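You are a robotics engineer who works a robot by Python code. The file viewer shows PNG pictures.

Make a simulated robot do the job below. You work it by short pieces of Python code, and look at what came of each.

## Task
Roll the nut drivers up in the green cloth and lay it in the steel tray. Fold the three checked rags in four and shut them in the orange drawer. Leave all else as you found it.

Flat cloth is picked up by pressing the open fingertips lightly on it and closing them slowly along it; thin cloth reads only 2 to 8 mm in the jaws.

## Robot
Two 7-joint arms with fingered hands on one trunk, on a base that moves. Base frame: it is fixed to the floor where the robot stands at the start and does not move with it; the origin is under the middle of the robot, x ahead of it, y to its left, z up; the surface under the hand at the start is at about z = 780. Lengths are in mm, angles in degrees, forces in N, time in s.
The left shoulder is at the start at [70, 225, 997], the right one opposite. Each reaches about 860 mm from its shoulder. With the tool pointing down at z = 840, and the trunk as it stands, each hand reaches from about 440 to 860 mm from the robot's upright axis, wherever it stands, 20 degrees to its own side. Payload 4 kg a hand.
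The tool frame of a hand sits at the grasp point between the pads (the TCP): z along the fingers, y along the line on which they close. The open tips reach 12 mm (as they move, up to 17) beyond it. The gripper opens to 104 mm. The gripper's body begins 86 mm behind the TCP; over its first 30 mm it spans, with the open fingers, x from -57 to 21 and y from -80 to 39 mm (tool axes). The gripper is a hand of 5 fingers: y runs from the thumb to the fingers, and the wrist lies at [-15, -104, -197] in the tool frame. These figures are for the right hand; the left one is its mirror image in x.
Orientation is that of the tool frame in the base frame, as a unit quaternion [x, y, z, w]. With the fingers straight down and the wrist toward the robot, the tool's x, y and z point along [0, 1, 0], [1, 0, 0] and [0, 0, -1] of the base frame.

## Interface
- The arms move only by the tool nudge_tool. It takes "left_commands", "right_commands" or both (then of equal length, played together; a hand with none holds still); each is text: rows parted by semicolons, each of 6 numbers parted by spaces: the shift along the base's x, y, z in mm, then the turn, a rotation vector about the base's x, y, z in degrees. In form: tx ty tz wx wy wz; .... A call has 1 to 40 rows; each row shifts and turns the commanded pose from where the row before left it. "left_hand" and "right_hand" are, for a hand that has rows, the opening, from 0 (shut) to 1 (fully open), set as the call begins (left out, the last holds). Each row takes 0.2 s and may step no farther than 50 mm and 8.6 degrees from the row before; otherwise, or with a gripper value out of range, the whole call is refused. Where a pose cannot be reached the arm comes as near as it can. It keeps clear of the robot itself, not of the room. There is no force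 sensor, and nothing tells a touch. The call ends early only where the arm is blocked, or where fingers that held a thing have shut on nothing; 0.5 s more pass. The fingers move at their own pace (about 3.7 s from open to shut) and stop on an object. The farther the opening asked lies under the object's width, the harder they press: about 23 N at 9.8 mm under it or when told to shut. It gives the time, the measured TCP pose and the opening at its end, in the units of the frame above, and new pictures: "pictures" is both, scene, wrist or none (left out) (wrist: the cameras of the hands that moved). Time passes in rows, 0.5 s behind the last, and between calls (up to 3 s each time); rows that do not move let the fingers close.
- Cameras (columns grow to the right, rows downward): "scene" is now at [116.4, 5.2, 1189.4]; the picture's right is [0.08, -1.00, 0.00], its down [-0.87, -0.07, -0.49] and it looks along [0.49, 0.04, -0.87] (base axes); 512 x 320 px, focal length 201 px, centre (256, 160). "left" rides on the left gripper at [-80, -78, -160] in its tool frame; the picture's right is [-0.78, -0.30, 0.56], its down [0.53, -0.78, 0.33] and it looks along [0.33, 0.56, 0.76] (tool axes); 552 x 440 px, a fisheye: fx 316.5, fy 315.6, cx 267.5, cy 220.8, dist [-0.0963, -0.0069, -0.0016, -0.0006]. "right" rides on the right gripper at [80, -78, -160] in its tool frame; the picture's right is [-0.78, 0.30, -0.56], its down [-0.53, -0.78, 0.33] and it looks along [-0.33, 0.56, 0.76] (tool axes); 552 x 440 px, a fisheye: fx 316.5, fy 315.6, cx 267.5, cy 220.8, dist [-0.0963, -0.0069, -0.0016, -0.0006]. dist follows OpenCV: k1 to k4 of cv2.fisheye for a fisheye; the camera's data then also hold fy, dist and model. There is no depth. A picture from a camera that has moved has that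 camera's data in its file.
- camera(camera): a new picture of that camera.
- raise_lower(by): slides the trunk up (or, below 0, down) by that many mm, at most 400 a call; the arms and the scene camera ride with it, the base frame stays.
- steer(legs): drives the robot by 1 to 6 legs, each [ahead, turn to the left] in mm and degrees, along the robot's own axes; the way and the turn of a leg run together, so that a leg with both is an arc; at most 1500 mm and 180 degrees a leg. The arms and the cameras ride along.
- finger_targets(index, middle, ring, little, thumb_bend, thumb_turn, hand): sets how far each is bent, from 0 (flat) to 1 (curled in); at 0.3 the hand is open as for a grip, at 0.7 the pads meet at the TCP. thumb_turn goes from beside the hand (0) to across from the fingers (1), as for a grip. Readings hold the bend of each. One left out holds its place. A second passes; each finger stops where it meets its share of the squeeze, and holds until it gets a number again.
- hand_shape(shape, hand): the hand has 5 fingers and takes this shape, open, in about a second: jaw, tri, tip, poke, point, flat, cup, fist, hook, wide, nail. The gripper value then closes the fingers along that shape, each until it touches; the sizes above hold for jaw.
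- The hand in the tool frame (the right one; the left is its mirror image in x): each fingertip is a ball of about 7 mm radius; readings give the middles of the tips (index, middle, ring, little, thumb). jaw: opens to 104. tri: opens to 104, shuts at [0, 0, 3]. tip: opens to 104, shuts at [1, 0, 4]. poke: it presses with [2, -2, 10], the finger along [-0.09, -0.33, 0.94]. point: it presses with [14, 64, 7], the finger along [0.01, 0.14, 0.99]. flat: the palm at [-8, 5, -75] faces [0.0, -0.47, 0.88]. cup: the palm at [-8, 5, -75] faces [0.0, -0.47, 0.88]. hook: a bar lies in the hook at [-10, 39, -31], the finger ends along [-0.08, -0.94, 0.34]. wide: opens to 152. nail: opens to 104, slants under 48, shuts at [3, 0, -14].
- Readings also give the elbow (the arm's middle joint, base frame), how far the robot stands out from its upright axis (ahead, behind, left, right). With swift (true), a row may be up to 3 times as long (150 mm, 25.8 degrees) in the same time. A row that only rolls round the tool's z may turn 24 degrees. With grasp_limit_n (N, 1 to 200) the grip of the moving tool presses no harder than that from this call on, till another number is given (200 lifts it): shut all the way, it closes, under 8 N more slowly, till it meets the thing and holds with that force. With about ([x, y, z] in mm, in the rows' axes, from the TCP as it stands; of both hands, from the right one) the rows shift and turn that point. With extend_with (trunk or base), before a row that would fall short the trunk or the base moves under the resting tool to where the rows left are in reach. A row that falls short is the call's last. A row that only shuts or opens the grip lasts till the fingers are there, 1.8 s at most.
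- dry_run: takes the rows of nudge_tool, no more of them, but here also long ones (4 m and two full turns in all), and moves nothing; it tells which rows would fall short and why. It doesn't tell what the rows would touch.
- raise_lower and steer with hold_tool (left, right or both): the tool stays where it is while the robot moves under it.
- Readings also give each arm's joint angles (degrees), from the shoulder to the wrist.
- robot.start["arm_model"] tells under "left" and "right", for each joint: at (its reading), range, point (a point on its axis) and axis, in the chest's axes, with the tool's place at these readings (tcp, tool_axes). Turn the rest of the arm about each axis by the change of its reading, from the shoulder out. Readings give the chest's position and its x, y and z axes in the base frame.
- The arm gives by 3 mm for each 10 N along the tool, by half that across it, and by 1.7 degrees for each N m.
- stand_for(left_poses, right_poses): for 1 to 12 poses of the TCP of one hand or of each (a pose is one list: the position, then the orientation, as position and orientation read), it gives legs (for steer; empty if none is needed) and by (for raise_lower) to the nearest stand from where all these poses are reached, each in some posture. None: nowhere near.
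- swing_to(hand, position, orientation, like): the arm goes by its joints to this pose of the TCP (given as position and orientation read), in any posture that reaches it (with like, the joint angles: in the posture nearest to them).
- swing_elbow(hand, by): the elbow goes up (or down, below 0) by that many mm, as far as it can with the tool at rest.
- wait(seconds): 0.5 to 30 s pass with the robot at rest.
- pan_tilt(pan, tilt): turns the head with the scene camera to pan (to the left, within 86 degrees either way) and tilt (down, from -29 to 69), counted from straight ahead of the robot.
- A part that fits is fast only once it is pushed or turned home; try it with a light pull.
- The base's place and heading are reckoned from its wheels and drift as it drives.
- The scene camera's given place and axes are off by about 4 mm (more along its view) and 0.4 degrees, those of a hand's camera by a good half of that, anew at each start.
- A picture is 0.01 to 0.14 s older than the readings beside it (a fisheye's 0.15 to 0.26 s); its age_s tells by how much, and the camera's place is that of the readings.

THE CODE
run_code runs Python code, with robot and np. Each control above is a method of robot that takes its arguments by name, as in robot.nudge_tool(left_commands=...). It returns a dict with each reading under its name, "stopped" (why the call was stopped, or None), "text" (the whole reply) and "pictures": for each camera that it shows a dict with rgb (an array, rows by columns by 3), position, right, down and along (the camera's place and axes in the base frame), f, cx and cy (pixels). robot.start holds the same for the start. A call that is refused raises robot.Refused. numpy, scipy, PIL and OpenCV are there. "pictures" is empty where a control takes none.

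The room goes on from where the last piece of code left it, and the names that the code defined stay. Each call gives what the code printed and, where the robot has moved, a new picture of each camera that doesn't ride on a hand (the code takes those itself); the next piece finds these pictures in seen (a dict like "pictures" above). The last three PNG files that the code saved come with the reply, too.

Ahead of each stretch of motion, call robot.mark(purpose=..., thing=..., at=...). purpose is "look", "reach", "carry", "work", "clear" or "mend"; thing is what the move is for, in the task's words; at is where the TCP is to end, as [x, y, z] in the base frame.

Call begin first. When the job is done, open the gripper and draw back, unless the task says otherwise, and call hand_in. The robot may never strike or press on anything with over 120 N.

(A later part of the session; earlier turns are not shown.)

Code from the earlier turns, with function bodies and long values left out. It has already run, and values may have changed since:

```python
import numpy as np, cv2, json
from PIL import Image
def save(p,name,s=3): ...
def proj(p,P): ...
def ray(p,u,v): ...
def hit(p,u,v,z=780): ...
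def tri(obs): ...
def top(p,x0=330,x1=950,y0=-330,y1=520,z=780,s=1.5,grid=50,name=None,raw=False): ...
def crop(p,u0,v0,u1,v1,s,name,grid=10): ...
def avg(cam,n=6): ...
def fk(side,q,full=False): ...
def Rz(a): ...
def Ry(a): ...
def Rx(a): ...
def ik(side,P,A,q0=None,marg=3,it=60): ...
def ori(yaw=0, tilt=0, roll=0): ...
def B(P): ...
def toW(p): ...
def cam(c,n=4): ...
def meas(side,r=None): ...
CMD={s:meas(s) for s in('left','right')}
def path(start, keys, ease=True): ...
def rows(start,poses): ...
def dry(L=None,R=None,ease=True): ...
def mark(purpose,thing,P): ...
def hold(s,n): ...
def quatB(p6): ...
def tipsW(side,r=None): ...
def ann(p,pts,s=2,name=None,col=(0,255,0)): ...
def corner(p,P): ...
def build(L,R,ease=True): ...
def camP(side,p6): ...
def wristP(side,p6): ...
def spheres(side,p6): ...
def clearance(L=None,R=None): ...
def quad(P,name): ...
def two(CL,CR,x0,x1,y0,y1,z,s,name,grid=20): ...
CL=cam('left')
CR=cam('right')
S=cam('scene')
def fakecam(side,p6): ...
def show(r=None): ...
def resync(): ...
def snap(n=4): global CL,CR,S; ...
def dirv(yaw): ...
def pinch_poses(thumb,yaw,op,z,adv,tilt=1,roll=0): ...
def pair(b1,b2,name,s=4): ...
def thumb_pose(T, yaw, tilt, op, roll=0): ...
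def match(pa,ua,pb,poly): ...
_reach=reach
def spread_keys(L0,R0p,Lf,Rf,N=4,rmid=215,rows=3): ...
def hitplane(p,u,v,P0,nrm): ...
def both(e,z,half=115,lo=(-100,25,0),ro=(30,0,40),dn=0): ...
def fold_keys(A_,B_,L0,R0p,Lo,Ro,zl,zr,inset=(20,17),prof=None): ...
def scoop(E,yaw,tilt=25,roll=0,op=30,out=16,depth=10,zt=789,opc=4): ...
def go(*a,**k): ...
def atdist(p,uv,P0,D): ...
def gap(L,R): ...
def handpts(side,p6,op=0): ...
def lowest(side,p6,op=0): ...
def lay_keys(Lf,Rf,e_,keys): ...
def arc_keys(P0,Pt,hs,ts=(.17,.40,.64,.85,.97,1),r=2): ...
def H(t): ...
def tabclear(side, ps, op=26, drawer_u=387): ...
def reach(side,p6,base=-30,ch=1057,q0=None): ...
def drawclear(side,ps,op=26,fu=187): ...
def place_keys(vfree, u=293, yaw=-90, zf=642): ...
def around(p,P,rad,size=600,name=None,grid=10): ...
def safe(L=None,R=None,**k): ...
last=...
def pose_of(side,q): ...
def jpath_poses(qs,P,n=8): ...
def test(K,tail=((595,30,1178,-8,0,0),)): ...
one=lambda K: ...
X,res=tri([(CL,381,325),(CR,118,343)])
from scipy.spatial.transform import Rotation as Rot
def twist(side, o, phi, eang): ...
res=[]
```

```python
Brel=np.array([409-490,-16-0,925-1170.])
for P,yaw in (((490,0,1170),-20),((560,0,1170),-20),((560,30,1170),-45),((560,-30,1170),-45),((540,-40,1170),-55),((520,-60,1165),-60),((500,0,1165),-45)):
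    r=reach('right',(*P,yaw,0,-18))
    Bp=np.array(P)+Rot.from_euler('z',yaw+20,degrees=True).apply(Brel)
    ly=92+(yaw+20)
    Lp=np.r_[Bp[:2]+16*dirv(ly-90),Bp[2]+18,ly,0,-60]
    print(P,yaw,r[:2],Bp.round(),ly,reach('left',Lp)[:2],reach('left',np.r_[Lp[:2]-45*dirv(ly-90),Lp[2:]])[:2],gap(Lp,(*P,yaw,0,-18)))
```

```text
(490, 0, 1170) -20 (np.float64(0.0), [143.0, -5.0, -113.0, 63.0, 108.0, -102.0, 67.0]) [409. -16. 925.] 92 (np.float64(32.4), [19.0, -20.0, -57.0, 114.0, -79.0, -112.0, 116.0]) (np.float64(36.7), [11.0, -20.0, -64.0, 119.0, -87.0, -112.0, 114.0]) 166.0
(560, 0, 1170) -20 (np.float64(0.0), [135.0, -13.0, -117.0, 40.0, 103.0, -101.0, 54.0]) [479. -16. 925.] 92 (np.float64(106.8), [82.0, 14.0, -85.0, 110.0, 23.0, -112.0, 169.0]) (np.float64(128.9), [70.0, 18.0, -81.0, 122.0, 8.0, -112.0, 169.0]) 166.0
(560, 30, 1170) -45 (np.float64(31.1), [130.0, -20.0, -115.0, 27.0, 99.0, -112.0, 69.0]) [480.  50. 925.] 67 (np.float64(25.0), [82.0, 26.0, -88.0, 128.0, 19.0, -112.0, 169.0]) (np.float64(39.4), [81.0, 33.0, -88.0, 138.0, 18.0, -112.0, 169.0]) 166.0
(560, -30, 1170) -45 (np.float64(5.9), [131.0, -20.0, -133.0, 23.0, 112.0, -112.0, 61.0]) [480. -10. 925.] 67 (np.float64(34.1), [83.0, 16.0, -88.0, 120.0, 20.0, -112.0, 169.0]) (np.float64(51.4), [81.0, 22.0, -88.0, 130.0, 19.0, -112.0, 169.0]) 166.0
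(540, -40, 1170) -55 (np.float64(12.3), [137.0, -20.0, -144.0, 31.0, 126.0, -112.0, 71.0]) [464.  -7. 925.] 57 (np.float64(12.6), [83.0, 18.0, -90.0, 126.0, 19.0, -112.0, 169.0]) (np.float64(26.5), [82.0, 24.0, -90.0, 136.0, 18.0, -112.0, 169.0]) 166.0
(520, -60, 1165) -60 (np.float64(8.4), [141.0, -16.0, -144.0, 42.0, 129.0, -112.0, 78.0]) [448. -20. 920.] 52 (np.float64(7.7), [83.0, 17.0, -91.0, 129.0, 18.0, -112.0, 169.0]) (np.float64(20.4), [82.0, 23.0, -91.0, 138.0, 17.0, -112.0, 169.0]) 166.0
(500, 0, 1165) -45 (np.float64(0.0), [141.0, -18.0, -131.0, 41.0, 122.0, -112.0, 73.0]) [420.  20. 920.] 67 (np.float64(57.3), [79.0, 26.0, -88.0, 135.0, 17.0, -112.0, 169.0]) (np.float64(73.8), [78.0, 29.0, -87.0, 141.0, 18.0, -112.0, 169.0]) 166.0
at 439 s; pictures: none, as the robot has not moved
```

```python
for P in ((480,40,940),(520,40,940),(520,90,940),(560,60,940),(480,100,940)):
    out=[]
    for ly in (30,40,50,60,70):
        for ro in (-50,-70):
            p=np.r_[P,ly,0,ro].astype(float); d=ori(ly,0,ro)[:,2]; q=p.copy(); q[:3]-=40*d
            e=max(reach('left',p)[0],reach('left',q)[0]); out.append(f'{ly}/{ro}:{e:.0f}')
    print(P,' '.join(out))
for P in ((560,0,1165),(560,40,1165),(600,0,1160),(580,-40,1160)):
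    out=[]
    for y in (-45,-60,-70):
        for t,ro in ((0,-18),(0,-8),(0,0),(12,-18)):
            out.append(f'{y}/{t}/{ro}:{reach("right",(*P,y,t,ro))[0]:.0f}|{reach("right",(*P,y,t,ro),ch=1137)[0]:.0f}')
    print(P,' '.join(out))
print([k for k in robot.start.keys()])
```

```text
(480, 40, 940) 30/-50:0 30/-70:7 40/-50:0 40/-70:19 50/-50:0 50/-70:14 60/-50:16 60/-70:21 70/-50:46 70/-70:0
(520, 40, 940) 30/-50:0 30/-70:0 40/-50:0 40/-70:0 50/-50:0 50/-70:0 60/-50:0 60/-70:4 70/-50:28 70/-70:0
(520, 90, 940) 30/-50:0 30/-70:0 40/-50:0 40/-70:0 50/-50:0 50/-70:0 60/-50:0 60/-70:0 70/-50:17 70/-70:23
(560, 60, 940) 30/-50:0 30/-70:0 40/-50:0 40/-70:0 50/-50:0 50/-70:0 60/-50:0 60/-70:0 70/-50:6 70/-70:14
(480, 100, 940) 30/-50:0 30/-70:9 40/-50:8 40/-70:30 50/-50:8 50/-70:39 60/-50:1 60/-70:27 70/-50:32 70/-70:6
(560, 0, 1165) -45/0/-18:17|0 -45/0/-8:0|0 -45/0/0:0|0 -45/12/-18:11|0 -60/0/-18:42|18 -60/0/-8:15|0 -60/0/0:0|0 -60/12/-18:56|24 -70/0/-18:53|31 -70/0/-8:29|7 -70/0/0:10|0 -70/12/-18:63|41
(560, 40, 1165) -45/0/-18:34|15 -45/0/-8:12|0 -45/0/0:0|0 -45/12/-18:31|16 -60/0/-18:65|35 -60/0/-8:32|12 -60/0/0:13|0 -60/12/-18:86|43 -70/0/-18:74|48 -70/0/-8:45|24 -70/0/0:26|6 -70/12/-18:90|60
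(600, 0, 1160) -45/0/-18:51|12 -45/0/-8:12|0 -45/0/0:0|0 -45/12/-18:24|7 -60/0/-18:52|32 -60/0/-8:30|9 -60/0/0:12|0 -60/12/-18:51|68 -70/0/-18:68|45 -70/0/-8:43|22 -70/0/0:30|3 -70/12/-18:70|53
(580, -40, 1160) -45/0/-18:8|0 -45/0/-8:0|0 -45/0/0:0|0 -45/12/-18:0|0 -60/0/-18:29|12 -60/0/-8:6|0 -60/0/0:0|0 -60/12/-18:27|10 -70/0/-18:46|23 -70/0/-8:21|0 -70/0/0:3|0 -70/12/-18:46|30
['stopped', 'text', 't', 'left_position', 'left_orientation', 'left_grip_width', 'left_shape', 'left_bend', 'left_fingertips', 'left_joint angles', 'left_elbow', 'right_position', 'right_orientation', 'right_grip_width', 'right_shape', 'right_bend', 'right_fingertips', 'right_joint angles', 'right_elbow', 'trunk travel left (down, up)', 'robot x, y, heading', 'stands out', 'chest position', 'chest axes', 'head pan, tilt', 'pictures', 'arm_model']
at 439 s; pictures: none, as the robot has not moved
```

```python
Rh=np.array([575,0,1170,-48,0,-13.]); Lp=np.array([462,68,974,50,0,-60.])
print(reach('right',Rh),reach('left',Lp),gap(Lp,Rh))
mark('reach','black checked rag',Lp)
safe([(CMD['left'].copy(),2),(Lp,10)],[(Rh,12)],lh=28)
snap(6)
Image.fromarray(np.hstack([ann(CL,[],1.5),ann(CR,[],1.5)])).save('a1.png')
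crop(S,190,0,330,130,7,'a2.png');
```

```text
(np.float64(17.4), [128.0, -20.0, -117.0, 21.0, 98.0, -112.0, 69.0], [284.0, -95.0, 1238.0]) (np.float64(1.4), [93.0, 37.0, -92.0, 141.0, 26.0, -103.0, 169.0], [316.0, 407.0, 1071.0]) 192.0
NOT RUN: left hand would fall short: row 6, 7, 8, 9, 10, 11 (row 6: joint 4 at its end (1 is at the shoulder); short by 10.0 mm and 5.0 degrees; another posture of the arm reaches the last pose; with extend_with the robot looks for a place from which the rows are in reach)
right hand would fall short: row 8, 9, 10, 11, 12 (row 8: the arm would meet the robot's body; short by 8.0 mm and 3.0 degrees; the las
Traceback (most recent call last):
  File "code213", line 4, in <module>
    safe([(CMD['left'].copy(),2),(Lp,10)],[(Rh,12)],lh=28)
    ~~~~^^^^^^^^^^^^^^^^^^^^^^^^^^^^^^^^^^^^^^^^^^^^^^^^^^
  File "code172", line 3, in safe
    if not txt.startswith('every'): print('NOT RUN:',txt[:400]); raise SystemExit
                                                                 ^^^^^^^^^^^^^^^^
SystemExit
at 439 s; pictures: scene
```

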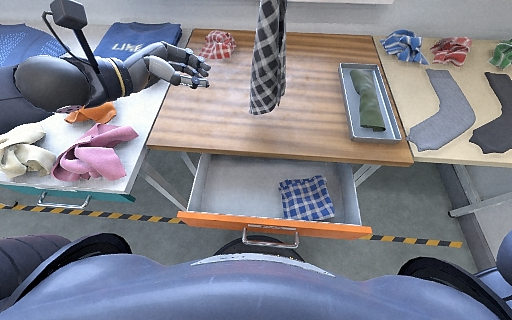

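```python
print(last['trunk travel left (down, up)'])
for ch in (1057,1110,1150,1190):
    print('ch',ch)
    for Rh in ((560,-10,1168,-48,0,-13),(540,-20,1168,-50,0,-15)):
        print('  R',Rh,reach('right',Rh,ch=ch))
    for Lp in ((450,60,974,50,0,-60),(495,5,941,54,0,-60),(440,40,974,55,0,-62)):
        print('  L',Lp,reach('left',Lp,ch=ch))
    print('  table',reach('left',(660,120,797,0,-20,0),ch=ch)[0],reach('right',(640,-110,800,-85,-45,0),ch=ch)[:2],reach('left',(790,270,795,0,15,0),ch=ch)[0])
```

```text
[-552.0, 388.0]
ch 1057
  R (560, -10, 1168, -48, 0, -13) (np.float64(6.7), [131.0, -20.0, -127.0, 23.0, 109.0, -112.0, 69.0], [278.0, -97.0, 1248.0])
  R (540, -20, 1168, -50, 0, -15) (np.float64(2.8), [136.0, -20.0, -138.0, 29.0, 121.0, -112.0, 70.0], [264.0, -99.0, 1265.0])
  L (450, 60, 974, 50, 0, -60) (np.float64(6.7), [91.0, 33.0, -90.0, 141.0, 27.0, -108.0, 169.0], [326.0, 390.0, 1064.0])
  L (495, 5, 941, 54, 0, -60) (np.float64(0.2), [84.0, 22.0, -91.0, 127.0, 18.0, -109.0, 168.0], [352.0, 330.0, 1025.0])
  L (440, 40, 974, 55, 0, -62) (np.float64(16.2), [86.0, 30.0, -87.0, 141.0, 22.0, -112.0, 169.0], [336.0, 371.0, 1040.0])
  table 0.1 (np.float64(0.0), [98.0, 17.0, -121.0, 51.0, 123.0, -70.0, 111.0]) 0.0
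ch 1110
  R (560, -10, 1168, -48, 0, -13) (np.float64(0.0), [129.0, -16.0, -124.0, 36.0, 108.0, -109.0, 79.0], [289.0, -119.0, 1300.0])
  R (540, -20, 1168, -50, 0, -15) (np.float64(0.1), [132.0, -13.0, -123.0, 44.0, 110.0, -111.0, 83.0], [283.0, -133.0, 1314.0])
  L (450, 60, 974, 50, 0, -60) (np.float64(2.4), [82.0, 34.0, -95.0, 141.0, 13.0, -107.0, 169.0], [321.0, 394.0, 1068.0])
  L (495, 5, 941, 54, 0, -60) (np.float64(0.0), [76.0, 22.0, -94.0, 125.0, 9.0, -107.0, 168.0], [343.0, 331.0, 1032.0])
  L (440, 40, 974, 55, 0, -62) (np.float64(12.6), [77.0, 30.0, -92.0, 140.0, 9.0, -112.0, 169.0], [328.0, 370.0, 1040.0])
  table 0.0 (np.float64(0.2), [93.0, 16.0, -122.0, 48.0, 122.0, -67.0, 110.0]) 0.1
ch 1150
  R (560, -10, 1168, -48, 0, -13) (np.float64(0.2), [129.0, -13.0, -124.0, 46.0, 108.0, -105.0, 86.0], [295.0, -134.0, 1339.0])
  R (540, -20, 1168, -50, 0, -15) (np.float64(0.1), [131.0, -11.0, -124.0, 52.0, 110.0, -107.0, 89.0], [290.0, -145.0, 1350.0])
  L (450, 60, 974, 50, 0, -60) (np.float64(0.0), [75.0, 35.0, -98.0, 139.0, 4.0, -105.0, 169.0], [311.0, 398.0, 1075.0])
  L (495, 5, 941, 54, 0, -60) (np.float64(0.0), [70.0, 22.0, -96.0, 123.0, 2.0, -105.0, 169.0], [333.0, 332.0, 1042.0])
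  L (440, 40, 974, 55, 0, -62) (np.float64(7.3), [70.0, 29.0, -96.0, 137.0, -1.0, -112.0, 169.0], [319.0, 366.0, 1044.0])
  table 0.0 (np.float64(0.0), [88.0, 14.0, -121.0, 44.0, 121.0, -64.0, 108.0]) 0.3
ch 1190
  R (560, -10, 1168, -48, 0, -13) (np.float64(0.0), [127.0, -12.0, -125.0, 52.0, 108.0, -101.0, 91.0], [303.0, -142.0, 1372.0])
  R (540, -20, 1168, -50, 0, -15) (np.float64(0.0), [129.0, -10.0, -124.0, 57.0, 110.0, -103.0, 94.0], [299.0, -151.0, 1382.0])
  L (450, 60, 974, 50, 0, -60) (np.float64(0.0), [68.0, 35.0, -100.0, 136.0, -4.0, -102.0, 169.0], [299.0, 400.0, 1083.0])
  L (495, 5, 941, 54, 0, -60) (np.float64(0.0), [64.0, 23.0, -97.0, 119.0, -5.0, -102.0, 169.0], [319.0, 333.0, 1051.0])
  L (440, 40, 974, 55, 0, -62) (np.float64(0.0), [63.0, 27.0, -98.0, 134.0, -8.0, -112.0, 169.0], [308.0, 359.0, 1051.0])
  table 0.3 (np.float64(0.0), [83.0, 11.0, -121.0, 38.0, 121.0, -63.0, 105.0]) 2.8
at 439 s; pictures: none, as the robot has not moved
```

```python
mark('reach','black checked rag',(465,70,974))
last=robot.raise_lower(by=75,hold_tool='both'); print(last['text'][:200]); resync(); show()
def reach(side,p6,base=-30,ch=None,q0=None): return _reach(side,p6,base,ch or last['chest position'][2],q0)
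Rh=np.array([572,-8,1168,-52,0,-15.]); Lp=np.array([466,72,972,40,0,-58.])
print(reach('right',Rh),reach('left',Lp),gap(Lp,Rh))
dry([(CMD['left'].copy(),2),(Lp,10)],[(Rh,12)])
```

```text
t: 441.1
left_position: [375.1, 233.6, 984.4]
left_orientation: [0.468, 0.72, -0.28, 0.43]
left_grip_width: 27.4
left_shape: jaw
left_bend: [0.6, 0.6, 0.6, 0.6, 0.59, 1.0]
left_fingertips: [[-5.0, 19.
t 441.1 stopped None chest z 1130.9
  left [420.5, 135.9, 984.4, 9.9, -0.0, -61.7] err [0.0, 0.0, 0.0, 0.0, 0.0, 0.0] w 27.4 q [90, 80, -106, 139, 22, -22, 133] elb [114, 547, 1125]
  right [491.0, 0.0, 1169.3, -19.6, -0.0, -18.3] err [0.0, 0.0, 0.0, 0.0, 0.0, 0.0] w 0.0 q [140, -2, -115, 76, 106, -95, 77] elb [259, -192, 1378]
(np.float64(2.3), [123.0, -20.0, -124.0, 26.0, 104.0, -112.0, 77.0], [300.0, -97.0, 1289.0]) (np.float64(0.1), [78.0, 46.0, -94.0, 140.0, 10.0, -85.0, 159.0], [277.0, 449.0, 1079.0]) 188.0
{'left': array([11.3,  4.3]), 'right': array([8.8, 3.5])}
every row is in reach
left fingertips at the last pose, as now bent (base frame): [[452.0, 194.0, 975.0], [445.0, 200.0, 961.0], [435.0, 207.0, 949.0], [421.0, 219.0, 943.0], [425.0, 164.0, 971.0]]
right fingertips at the last pose, as now bent (base frame): [[562.0, 131.0, 1163.0], [550.0, 121.0, 1168.0], [540.0, 110.0, 1175.0], [535.0, 100.0, 1191.0], [550.0, 133.0, 1165.0]]
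at 441 s; pictures: scene
```

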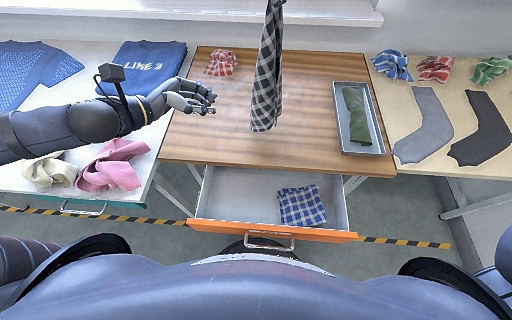

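```python
mark('reach','black checked rag',Lp)
safe([(CMD['left'].copy(),2),(Lp,10)],[(Rh,12)],lh=28)
```

```text
t 444.2 stopped None chest z 1132.9
  left [466.2, 71.0, 972.2, 40.0, 0.2, -58.3] err [0.2, -1.0, 0.2, -0.0, 0.2, -0.3] w 28.9 q [76, 46, -93, 140, 8, -86, 158] elb [277, 448, 1072]
  right [569.2, -7.4, 1168.7, -51.2, 0.0, -15.2] err [-2.8, 0.6, 0.7, 0.8, 0.0, -0.2] w 0.0 q [121, -18, -111, 28, 90, -116, 78] elb [311, -105, 1284]
at 444 s; pictures: scene
```

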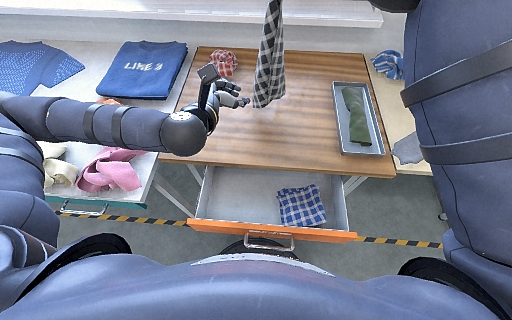

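```python
snap(6)
Image.fromarray(np.hstack([ann(CL,[],1.5),ann(CR,[],1.5)])).save('a1.png')
crop(S,200,0,320,130,7,'a2.png');
```

```text
at 446 s; pictures: a1.png, a2.png
```

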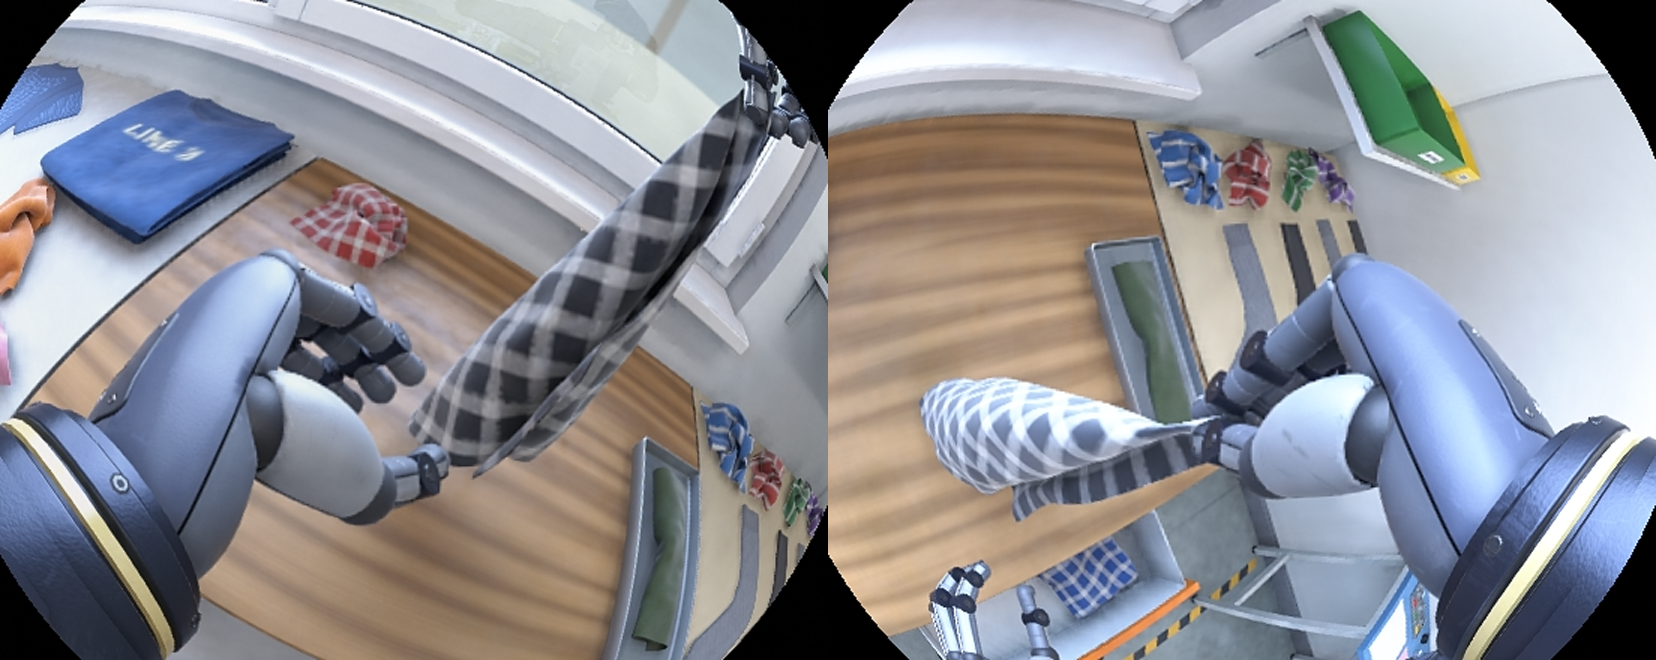

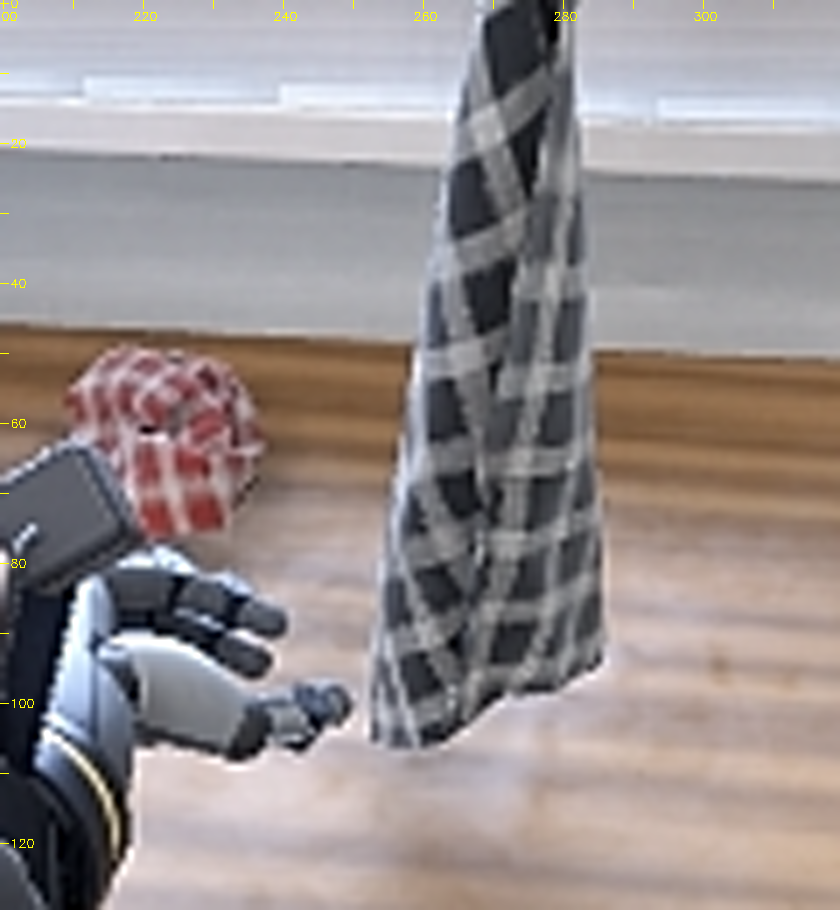

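```python
snap(8)
pair((270,220,400,340),(80,270,210,390),'a0.png',6)
a=crop(CL,270,220,400,340,7,None); b=crop(CR,90,270,220,390,7,None)
Image.fromarray(np.hstack([a,b])).save('a1.png')
print(tri([(CL,316,318),(CR,126,347)]))
```

```text
(array([489.7,  19.9, 923.2]), array([1.4, 1.4]))
at 446 s; pictures: a0.png, a1.png
```

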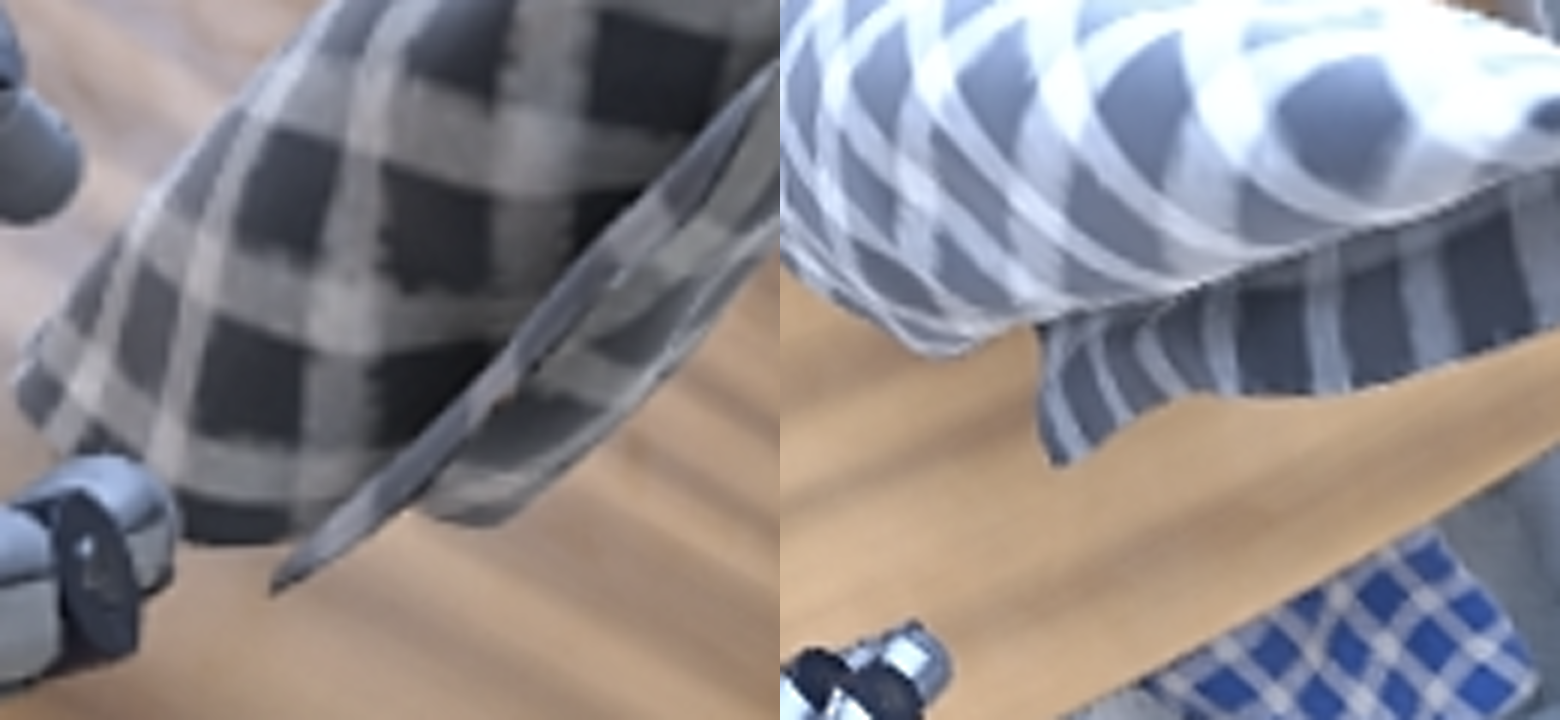

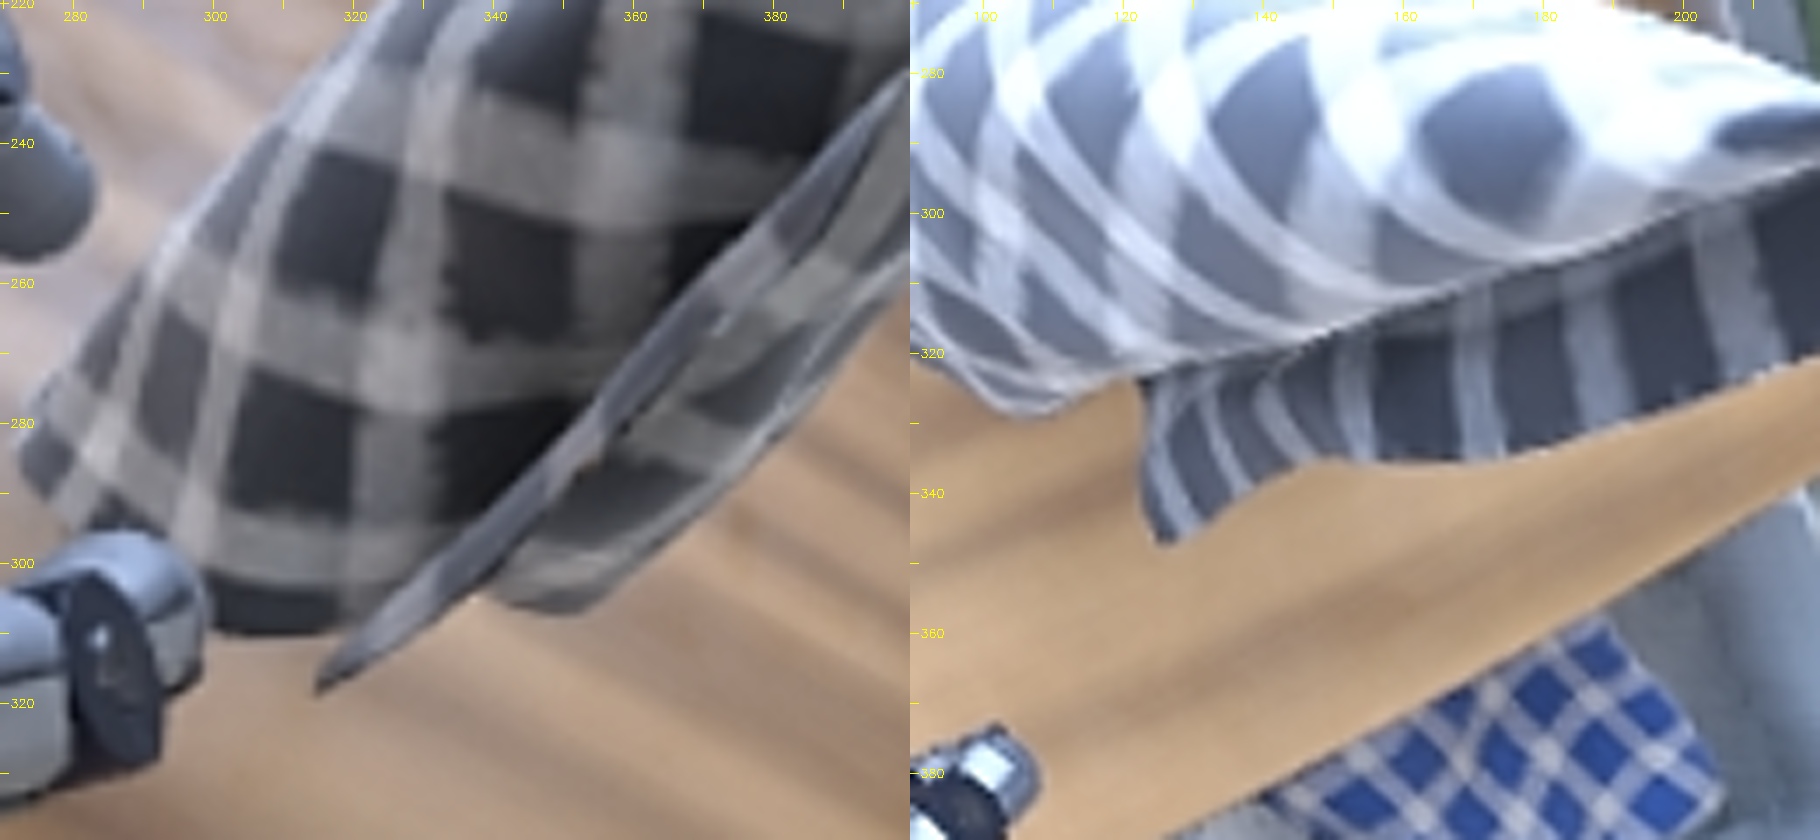

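```python
pts={}
for nm,a,b in [('B',(314.5,319),(125.5,347.5)),('s1',(324,308),(129,346)),('s2',(350,283),(137,340)),('s3',(376,255),(148,335)),('low',(338,305),(123,327)),('cone',(318,310),(106,329))]:
    X,r=tri([(CL,*a),(CR,*b)]); pts[nm]=X; print(nm,X,r,proj(S,X).round(1))
print(CL['position'],CR['position'])
print(match(CL,(338,305),CR,[(125,347),(122.5,340),(123,325)]))
# cone surface crossings
for a,bs in [((327,271),[(116,316),(104,309),(126,309),(141,310)]),((358,244),[(126,309),(141,310),(122,305)]),((327,299),[(108,325),(104,320),(98,316)])]:
    for b in bs: print(a,b,tri([(CL,*a),(CR,*b)]))
```

```text
B [489.   20.5 922. ] [1.5 1.5] [262.1 103.9]
s1 [493.3  19.6 935.5] [0.6 0.6] [262.7  99. ]
s2 [504.7  15.  962.9] [0.2 0.2] [265.1  88. ]
s3 [513.9  11.1 991.9] [1.2 1.2] [267.3  76.1]
low [514.1   6.9 921.1] [5.3 5.3] [267.6  97.8]
cone [514.8  21.2 900.1] [10.3 10.3] [262.3 102.9]
[ 346.11251388   92.72204557 1124.7       ] [ 612.66012286  129.63480959 1301.4       ]
(array([516. ,   5.5, 918.8]), np.float64(4.9), array([123., 325.]))
(327, 271) (116, 316) (array([534.6,  21.9, 932.2]), array([2.7, 2.7]))
(327, 271) (104, 309) (array([545.3,  24.2, 919.8]), array([3.6, 3.6]))
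(327, 271) (126, 309) (array([538.1,  13. , 931.4]), array([10.8, 10.8]))
(327, 271) (141, 310) (array([531.8,   7.3, 942.3]), array([19.9, 19.9]))
(358, 244) (126, 309) (array([544.8,  15.5, 967.5]), array([1.4, 1.4]))
(358, 244) (141, 310) (array([539.6,   9.5, 974.6]), array([9.9, 9.9]))
(358, 244) (122, 305) (array([549.7,  15.3, 963.1]), array([0.3, 0.3]))
(327, 299) (108, 325) (array([521.5,  19.7, 912. ]), array([9.6, 9.6]))
(327, 299) (104, 320) (array([527.7,  18.6, 904.6]), array([11.4, 11.4]))
(327, 299) (98, 316) (array([533.4,  19.7, 897.7]), array([14.9, 14.9]))
at 446 s; pictures: none, as the robot has not moved
```

```python
W1=np.array([470,32,950,44,0,-62.]); G=np.array([504.5,13.5,933,48,0,-64.])
print(reach('left',W1),reach('left',G))
mark('reach','black checked rag',G)
safe([(W1,4),(G,5)])
snap(5)
Image.fromarray(np.hstack([around(CL,G[:3],60,600),around(CR,G[:3],70,600),around(S,G[:3],80,600)])).save('a1.png')
```

```text
(np.float64(0.2), [71.0, 35.0, -95.0, 134.0, -0.0, -94.0, 164.0], [305.0, 398.0, 1039.0]) (np.float64(0.0), [69.0, 29.0, -95.0, 125.0, -3.0, -94.0, 167.0], [317.0, 368.0, 1024.0])
t 447.8 stopped None chest z 1131.5
  left [504.5, 12.9, 933.4, 48.0, -0.1, -64.1] err [0.0, -0.6, 0.4, -0.0, -0.1, -0.1] w 28.9 q [52, 28, -78, 125, -11, -92, 151] elb [279, 363, 949]
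  right [569.2, -8.2, 1169.4, -51.2, -0.1, -15.2] err [-2.8, -0.2, 1.4, 0.8, -0.1, -0.2] w 0.0 q [121, -18, -111, 28, 90, -116, 78] elb [311, -105, 1283]
at 448 s; pictures: scene, a1.png
```

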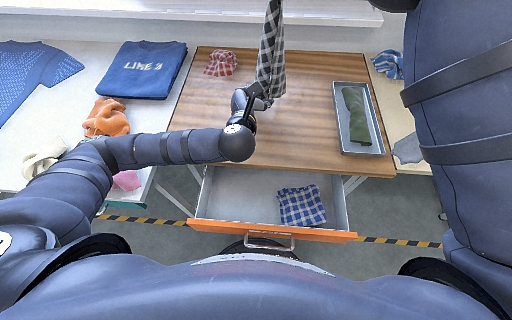

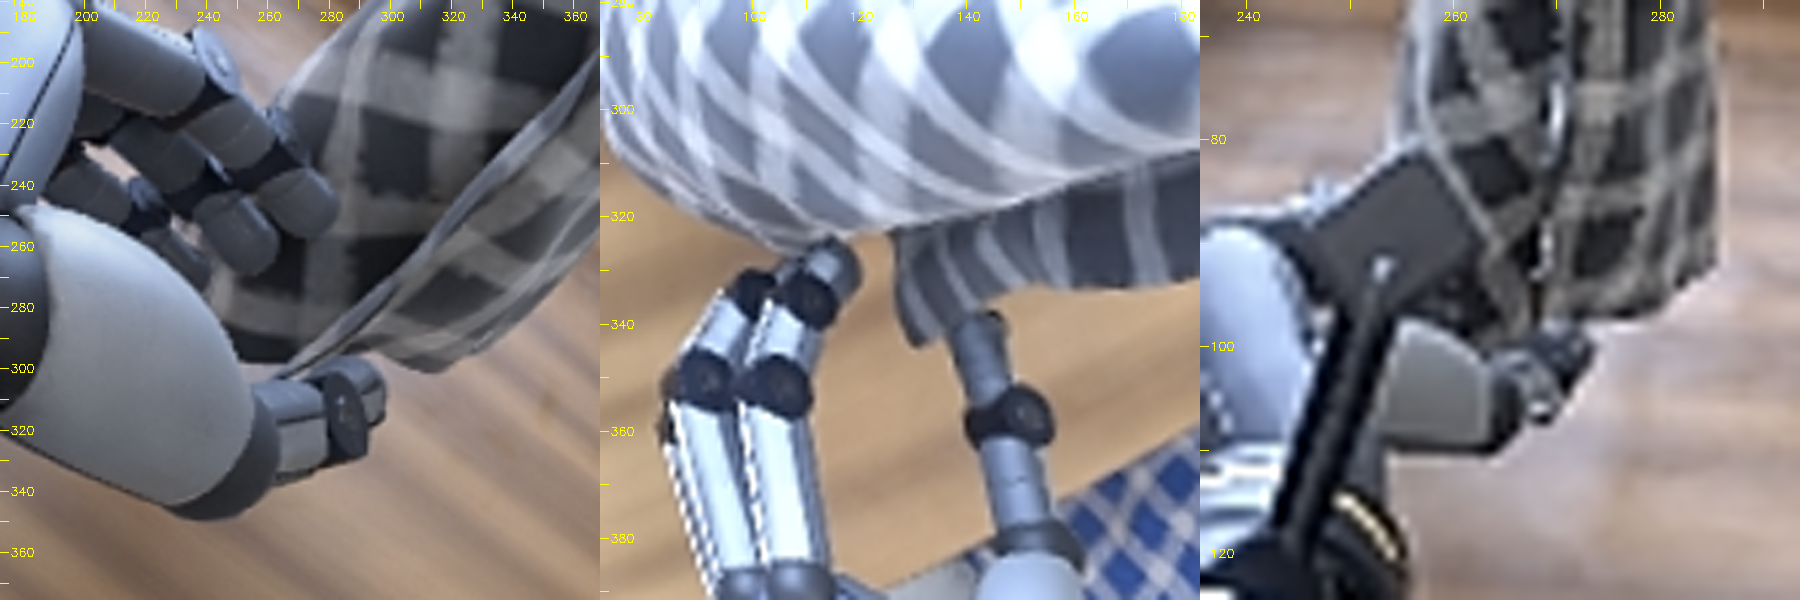

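```python
a=crop(CL,250,210,370,330,7,None); b=crop(CR,100,290,190,380,9.333,None)
Image.fromarray(np.hstack([a[:839],b[:839]])).save('a1.png')
m=meas('left'); A=ori(*m[3:])
for nm,a,b in [('B',(262,304),(130.5,344.5)),('s1',(277,294),(134.5,343)),('s2',(311,259),(143,337)),('s3',(345,222),(153,332.5)),('low',(298,295),(127,325))]:
    X,r=tri([(CL,*a),(CR,*b)]); print(nm,X,r,(A.T@(X-m[:3])).round(1))
print(proj(CR,m[:3]),[proj(CR,t).round() for t in tipsW('left')])
```

```text
B [490.5  10.7 923.5] [2.3 2.3] [ 12.8 -11.   -3.7]
s1 [493.9   8.2 935.7] [2.2 2.2] [  0.  -10.6  -5.2]
s2 [505.2   5.3 964.3] [0.5 0.5] [-30.2  -5.2  -8.4]
s3 [513.7   3.1 992.1] [1. 1.] [-58.7  -1.2 -13.6]
low [515.5  -1.9 921.7] [6.9 6.9] [ 2.6 -3.7 21.4]
[128.96783035 336.00006318] [array([117., 326.]), array([111., 330.]), array([107., 336.]), array([101., 347.]), array([143., 339.])]
at 448 s; pictures: a1.png
```

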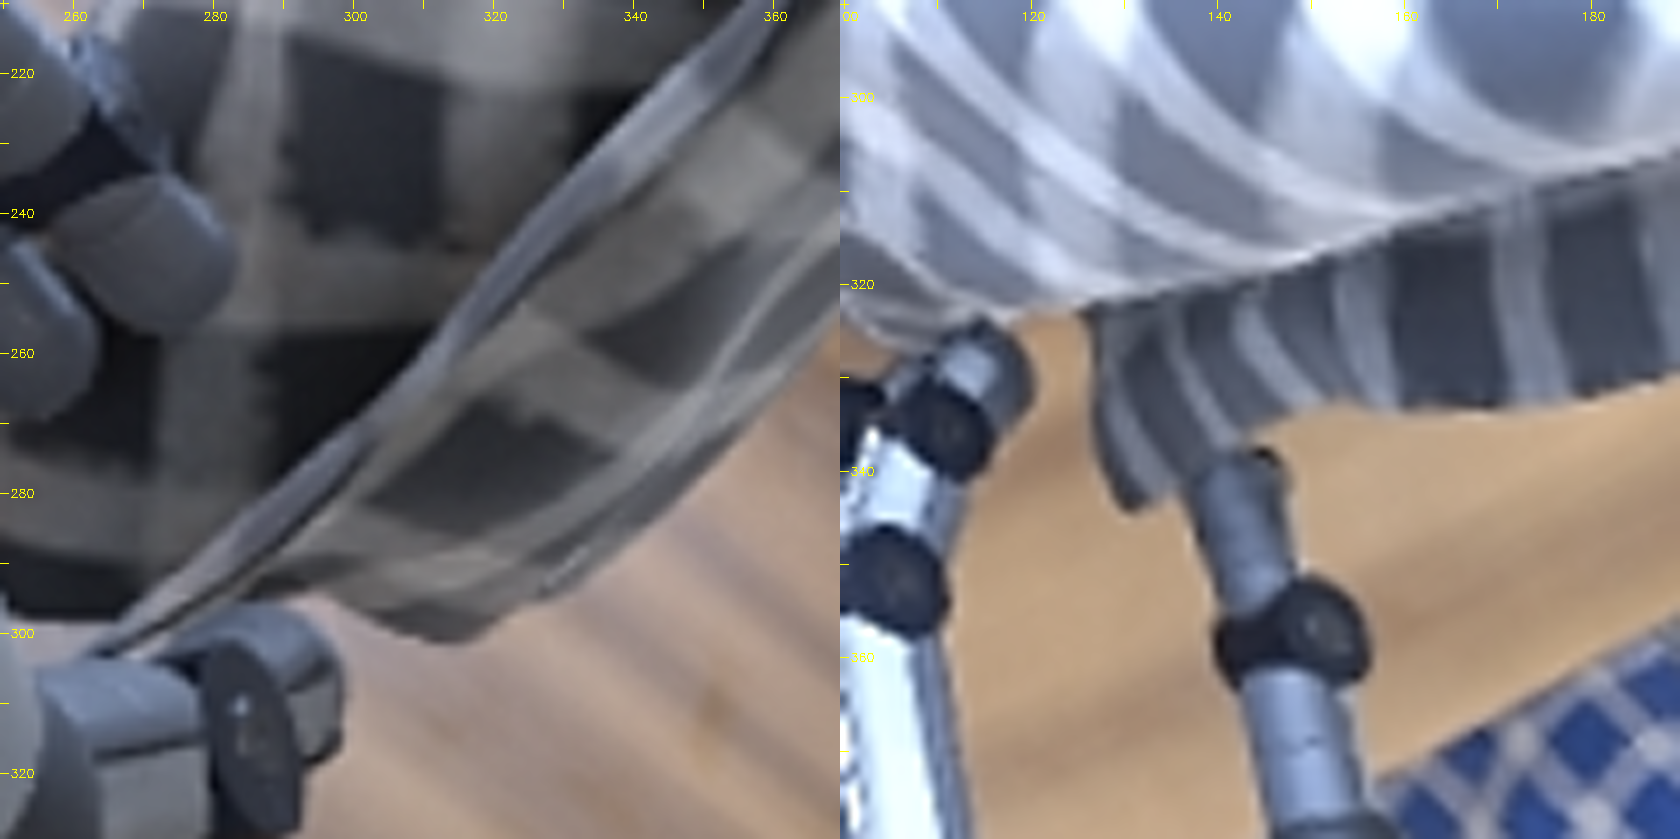

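```python
G=CMD['left'].copy(); G[:3]+=A@np.array([-4,-6.5,7.5]); print(G)
mark('reach','black checked rag',G)
safe([(G,2),(G,6)],lh=0,grasp_limit_n=12)
snap(5)
Image.fromarray(np.hstack([around(CL,G[:3],60,600),around(CR,G[:3],70,600),around(S,G[:3],80,600)])).save('a1.png')
```

```text
[506.46009439   2.98571699 933.32845528  48.           0.
 -64.        ]
t 449.9 stopped None chest z 1131.5
  left [506.1, 2.6, 933.4, 48.0, -0.0, -64.2] err [-0.4, -0.3, 0.1, -0.0, -0.0, -0.2] w 0.0 q [52, 26, -78, 124, -12, -93, 151] elb [284, 353, 946]
  right [569.3, -8.0, 1169.4, -51.2, -0.1, -15.2] err [-2.7, 0.0, 1.4, 0.8, -0.1, -0.2] w 0.0 q [121, -18, -111, 28, 90, -116, 78] elb [310, -105, 1283]
at 451 s; pictures: scene, a1.png
```

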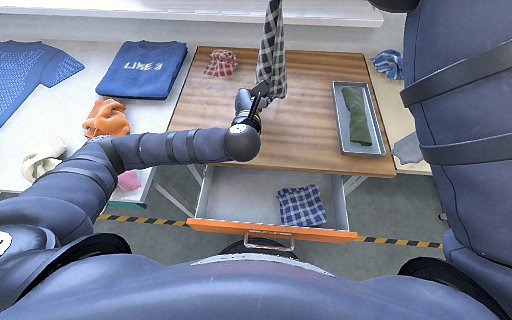

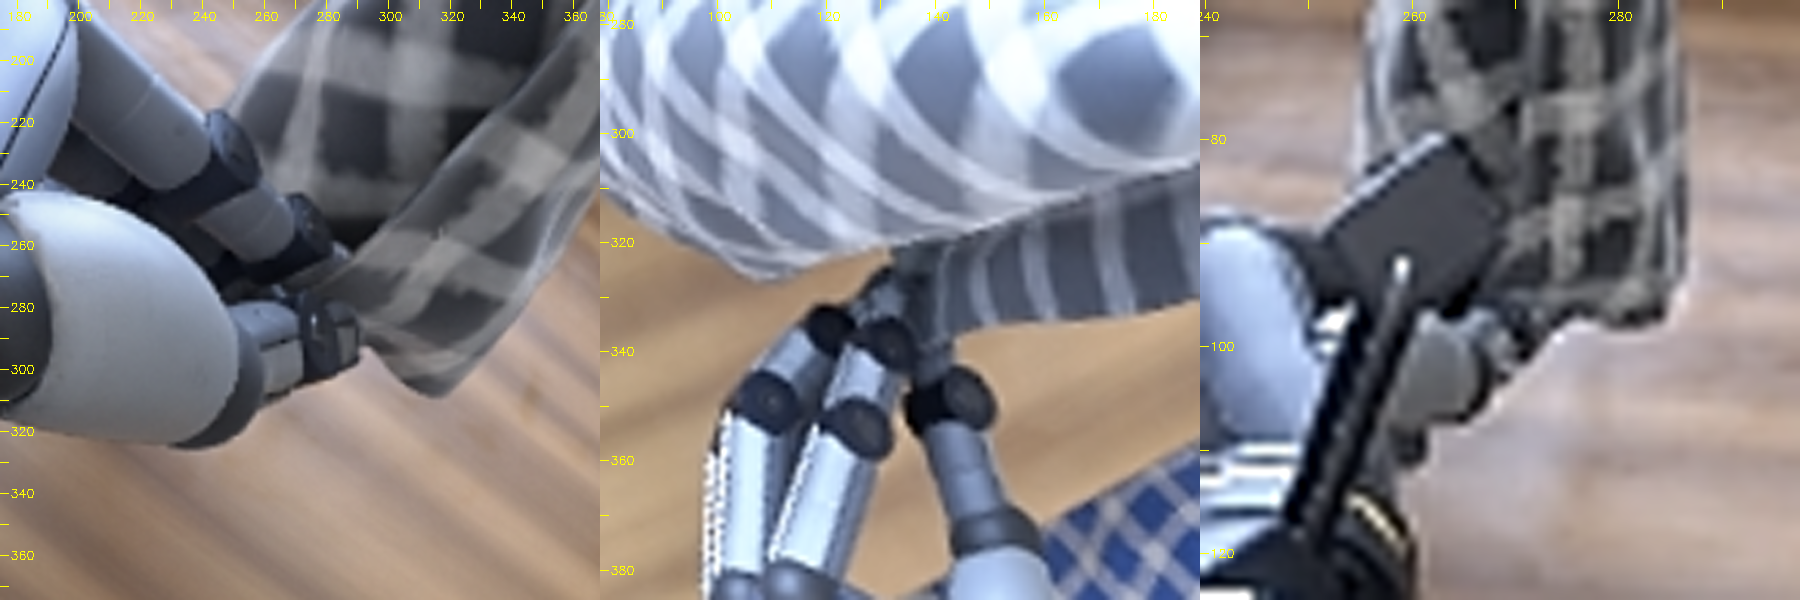

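```python
resync()
L0=CMD['left'].copy(); R0p=CMD['right'].copy()
Lf=np.array([575,125,1088,0,0,-3.]); Rf=np.array([575,-114,1088,-82,-45,-4.])
print(gap(Lf,Rf),reach('right',Rf))
KL,KR=spread_keys(L0,R0p,Lf,Rf,N=5,rmid=232,rows=3)
for a,b in zip(KL,KR): print(a[0].round(),b[0].round(),gap(a[0],b[0]))
dry(KL,KR)
```

```text
167.0 (np.float64(0.0), [113.0, 25.0, -101.0, 61.0, 117.0, -98.0, 117.0], [326.0, -345.0, 1247.0])
[516.  32. 949.  38.  -0. -52.] [ 575.  -34. 1169.  -57.   -9.  -13.] 151.0
[528.  67. 974.  29.  -0. -40.] [ 577.  -66. 1158.  -64.  -18.  -11.] 136.0
[ 543.   99. 1011.   19.   -0.  -27.] [ 577.  -95. 1135.  -70.  -27.   -8.] 141.0
[ 560.  118. 1053.   10.   -0.  -15.] [ 575. -110. 1109.  -76.  -36.   -6.] 156.0
[ 575.  125. 1088.    0.    0.   -3.] [ 575. -114. 1088.  -82.  -45.   -4.] 167.0
{'left': array([17.9,  6. ]), 'right': array([13. ,  4.6])}
every row is in reach
left fingertips at the last pose, as now bent (base frame): [[532.0, 256.0, 1085.0], [525.0, 271.0, 1084.0], [521.0, 287.0, 1087.0], [519.0, 302.0, 1098.0], [520.0, 258.0, 1084.0]]
right fingertips at the last pose, as now bent (base frame): [[590.0, 30.0, 1081.0], [574.0, 26.0, 1085.0], [560.0, 18.0, 1088.0], [552.0, 2.0, 1097.0], [582.0, 36.0, 1090.0]]
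at 451 s; pictures: scene
```

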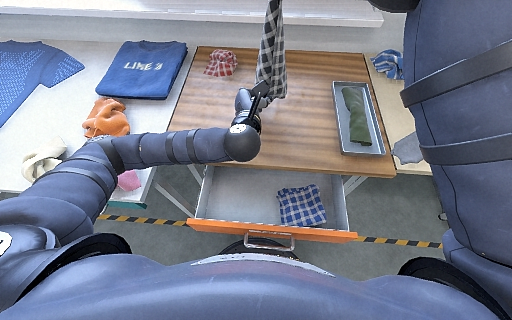

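```python
for i,(du,dz) in enumerate([(-4,2),(-11,10),(-15,16),(-9,12),(0,0)]):
    KL[i][0][0]+=du; KL[i][0][2]+=dz; KR[i][0][2]+=dz*(i>0)*0.8
    print(np.linalg.norm(KL[i][0][:3]-KR[i][0][:3]).round())
mark('work','black checked rag',Lf)
safe(KL,KR)
```

```text
236.0
234.0
233.0
236.0
239.0
t 454.3 stopped None chest z 1132.2
  left [575.4, 124.6, 1088.2, -0.3, 0.1, -3.0] err [0.4, -0.4, 0.2, -0.3, 0.1, 0.0] w 0.0 q [94, 34, -69, 95, 65, -91, 57] elb [323, 395, 1161]
  right [574.2, -113.5, 1087.7, -82.5, -45.3, -4.2] err [-0.8, 0.5, -0.3, -0.5, -0.3, -0.2] w 0.0 q [114, 25, -104, 63, 120, -96, 117] elb [324, -347, 1255]
at 455 s; pictures: scene
```

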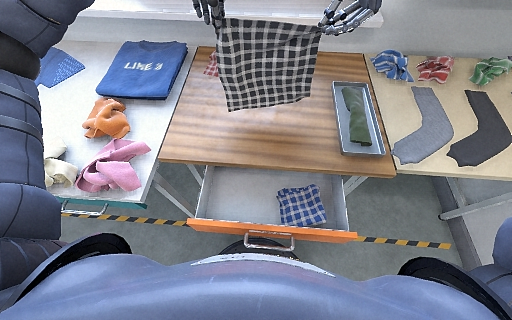

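```python
snap(5)
Image.fromarray(np.hstack([ann(CL,[],1.5),ann(CR,[],1.5)])).save('a1.png')
crop(S,180,0,360,140,6,'a2.png');
```

```text
at 456 s; pictures: a1.png, a2.png
```

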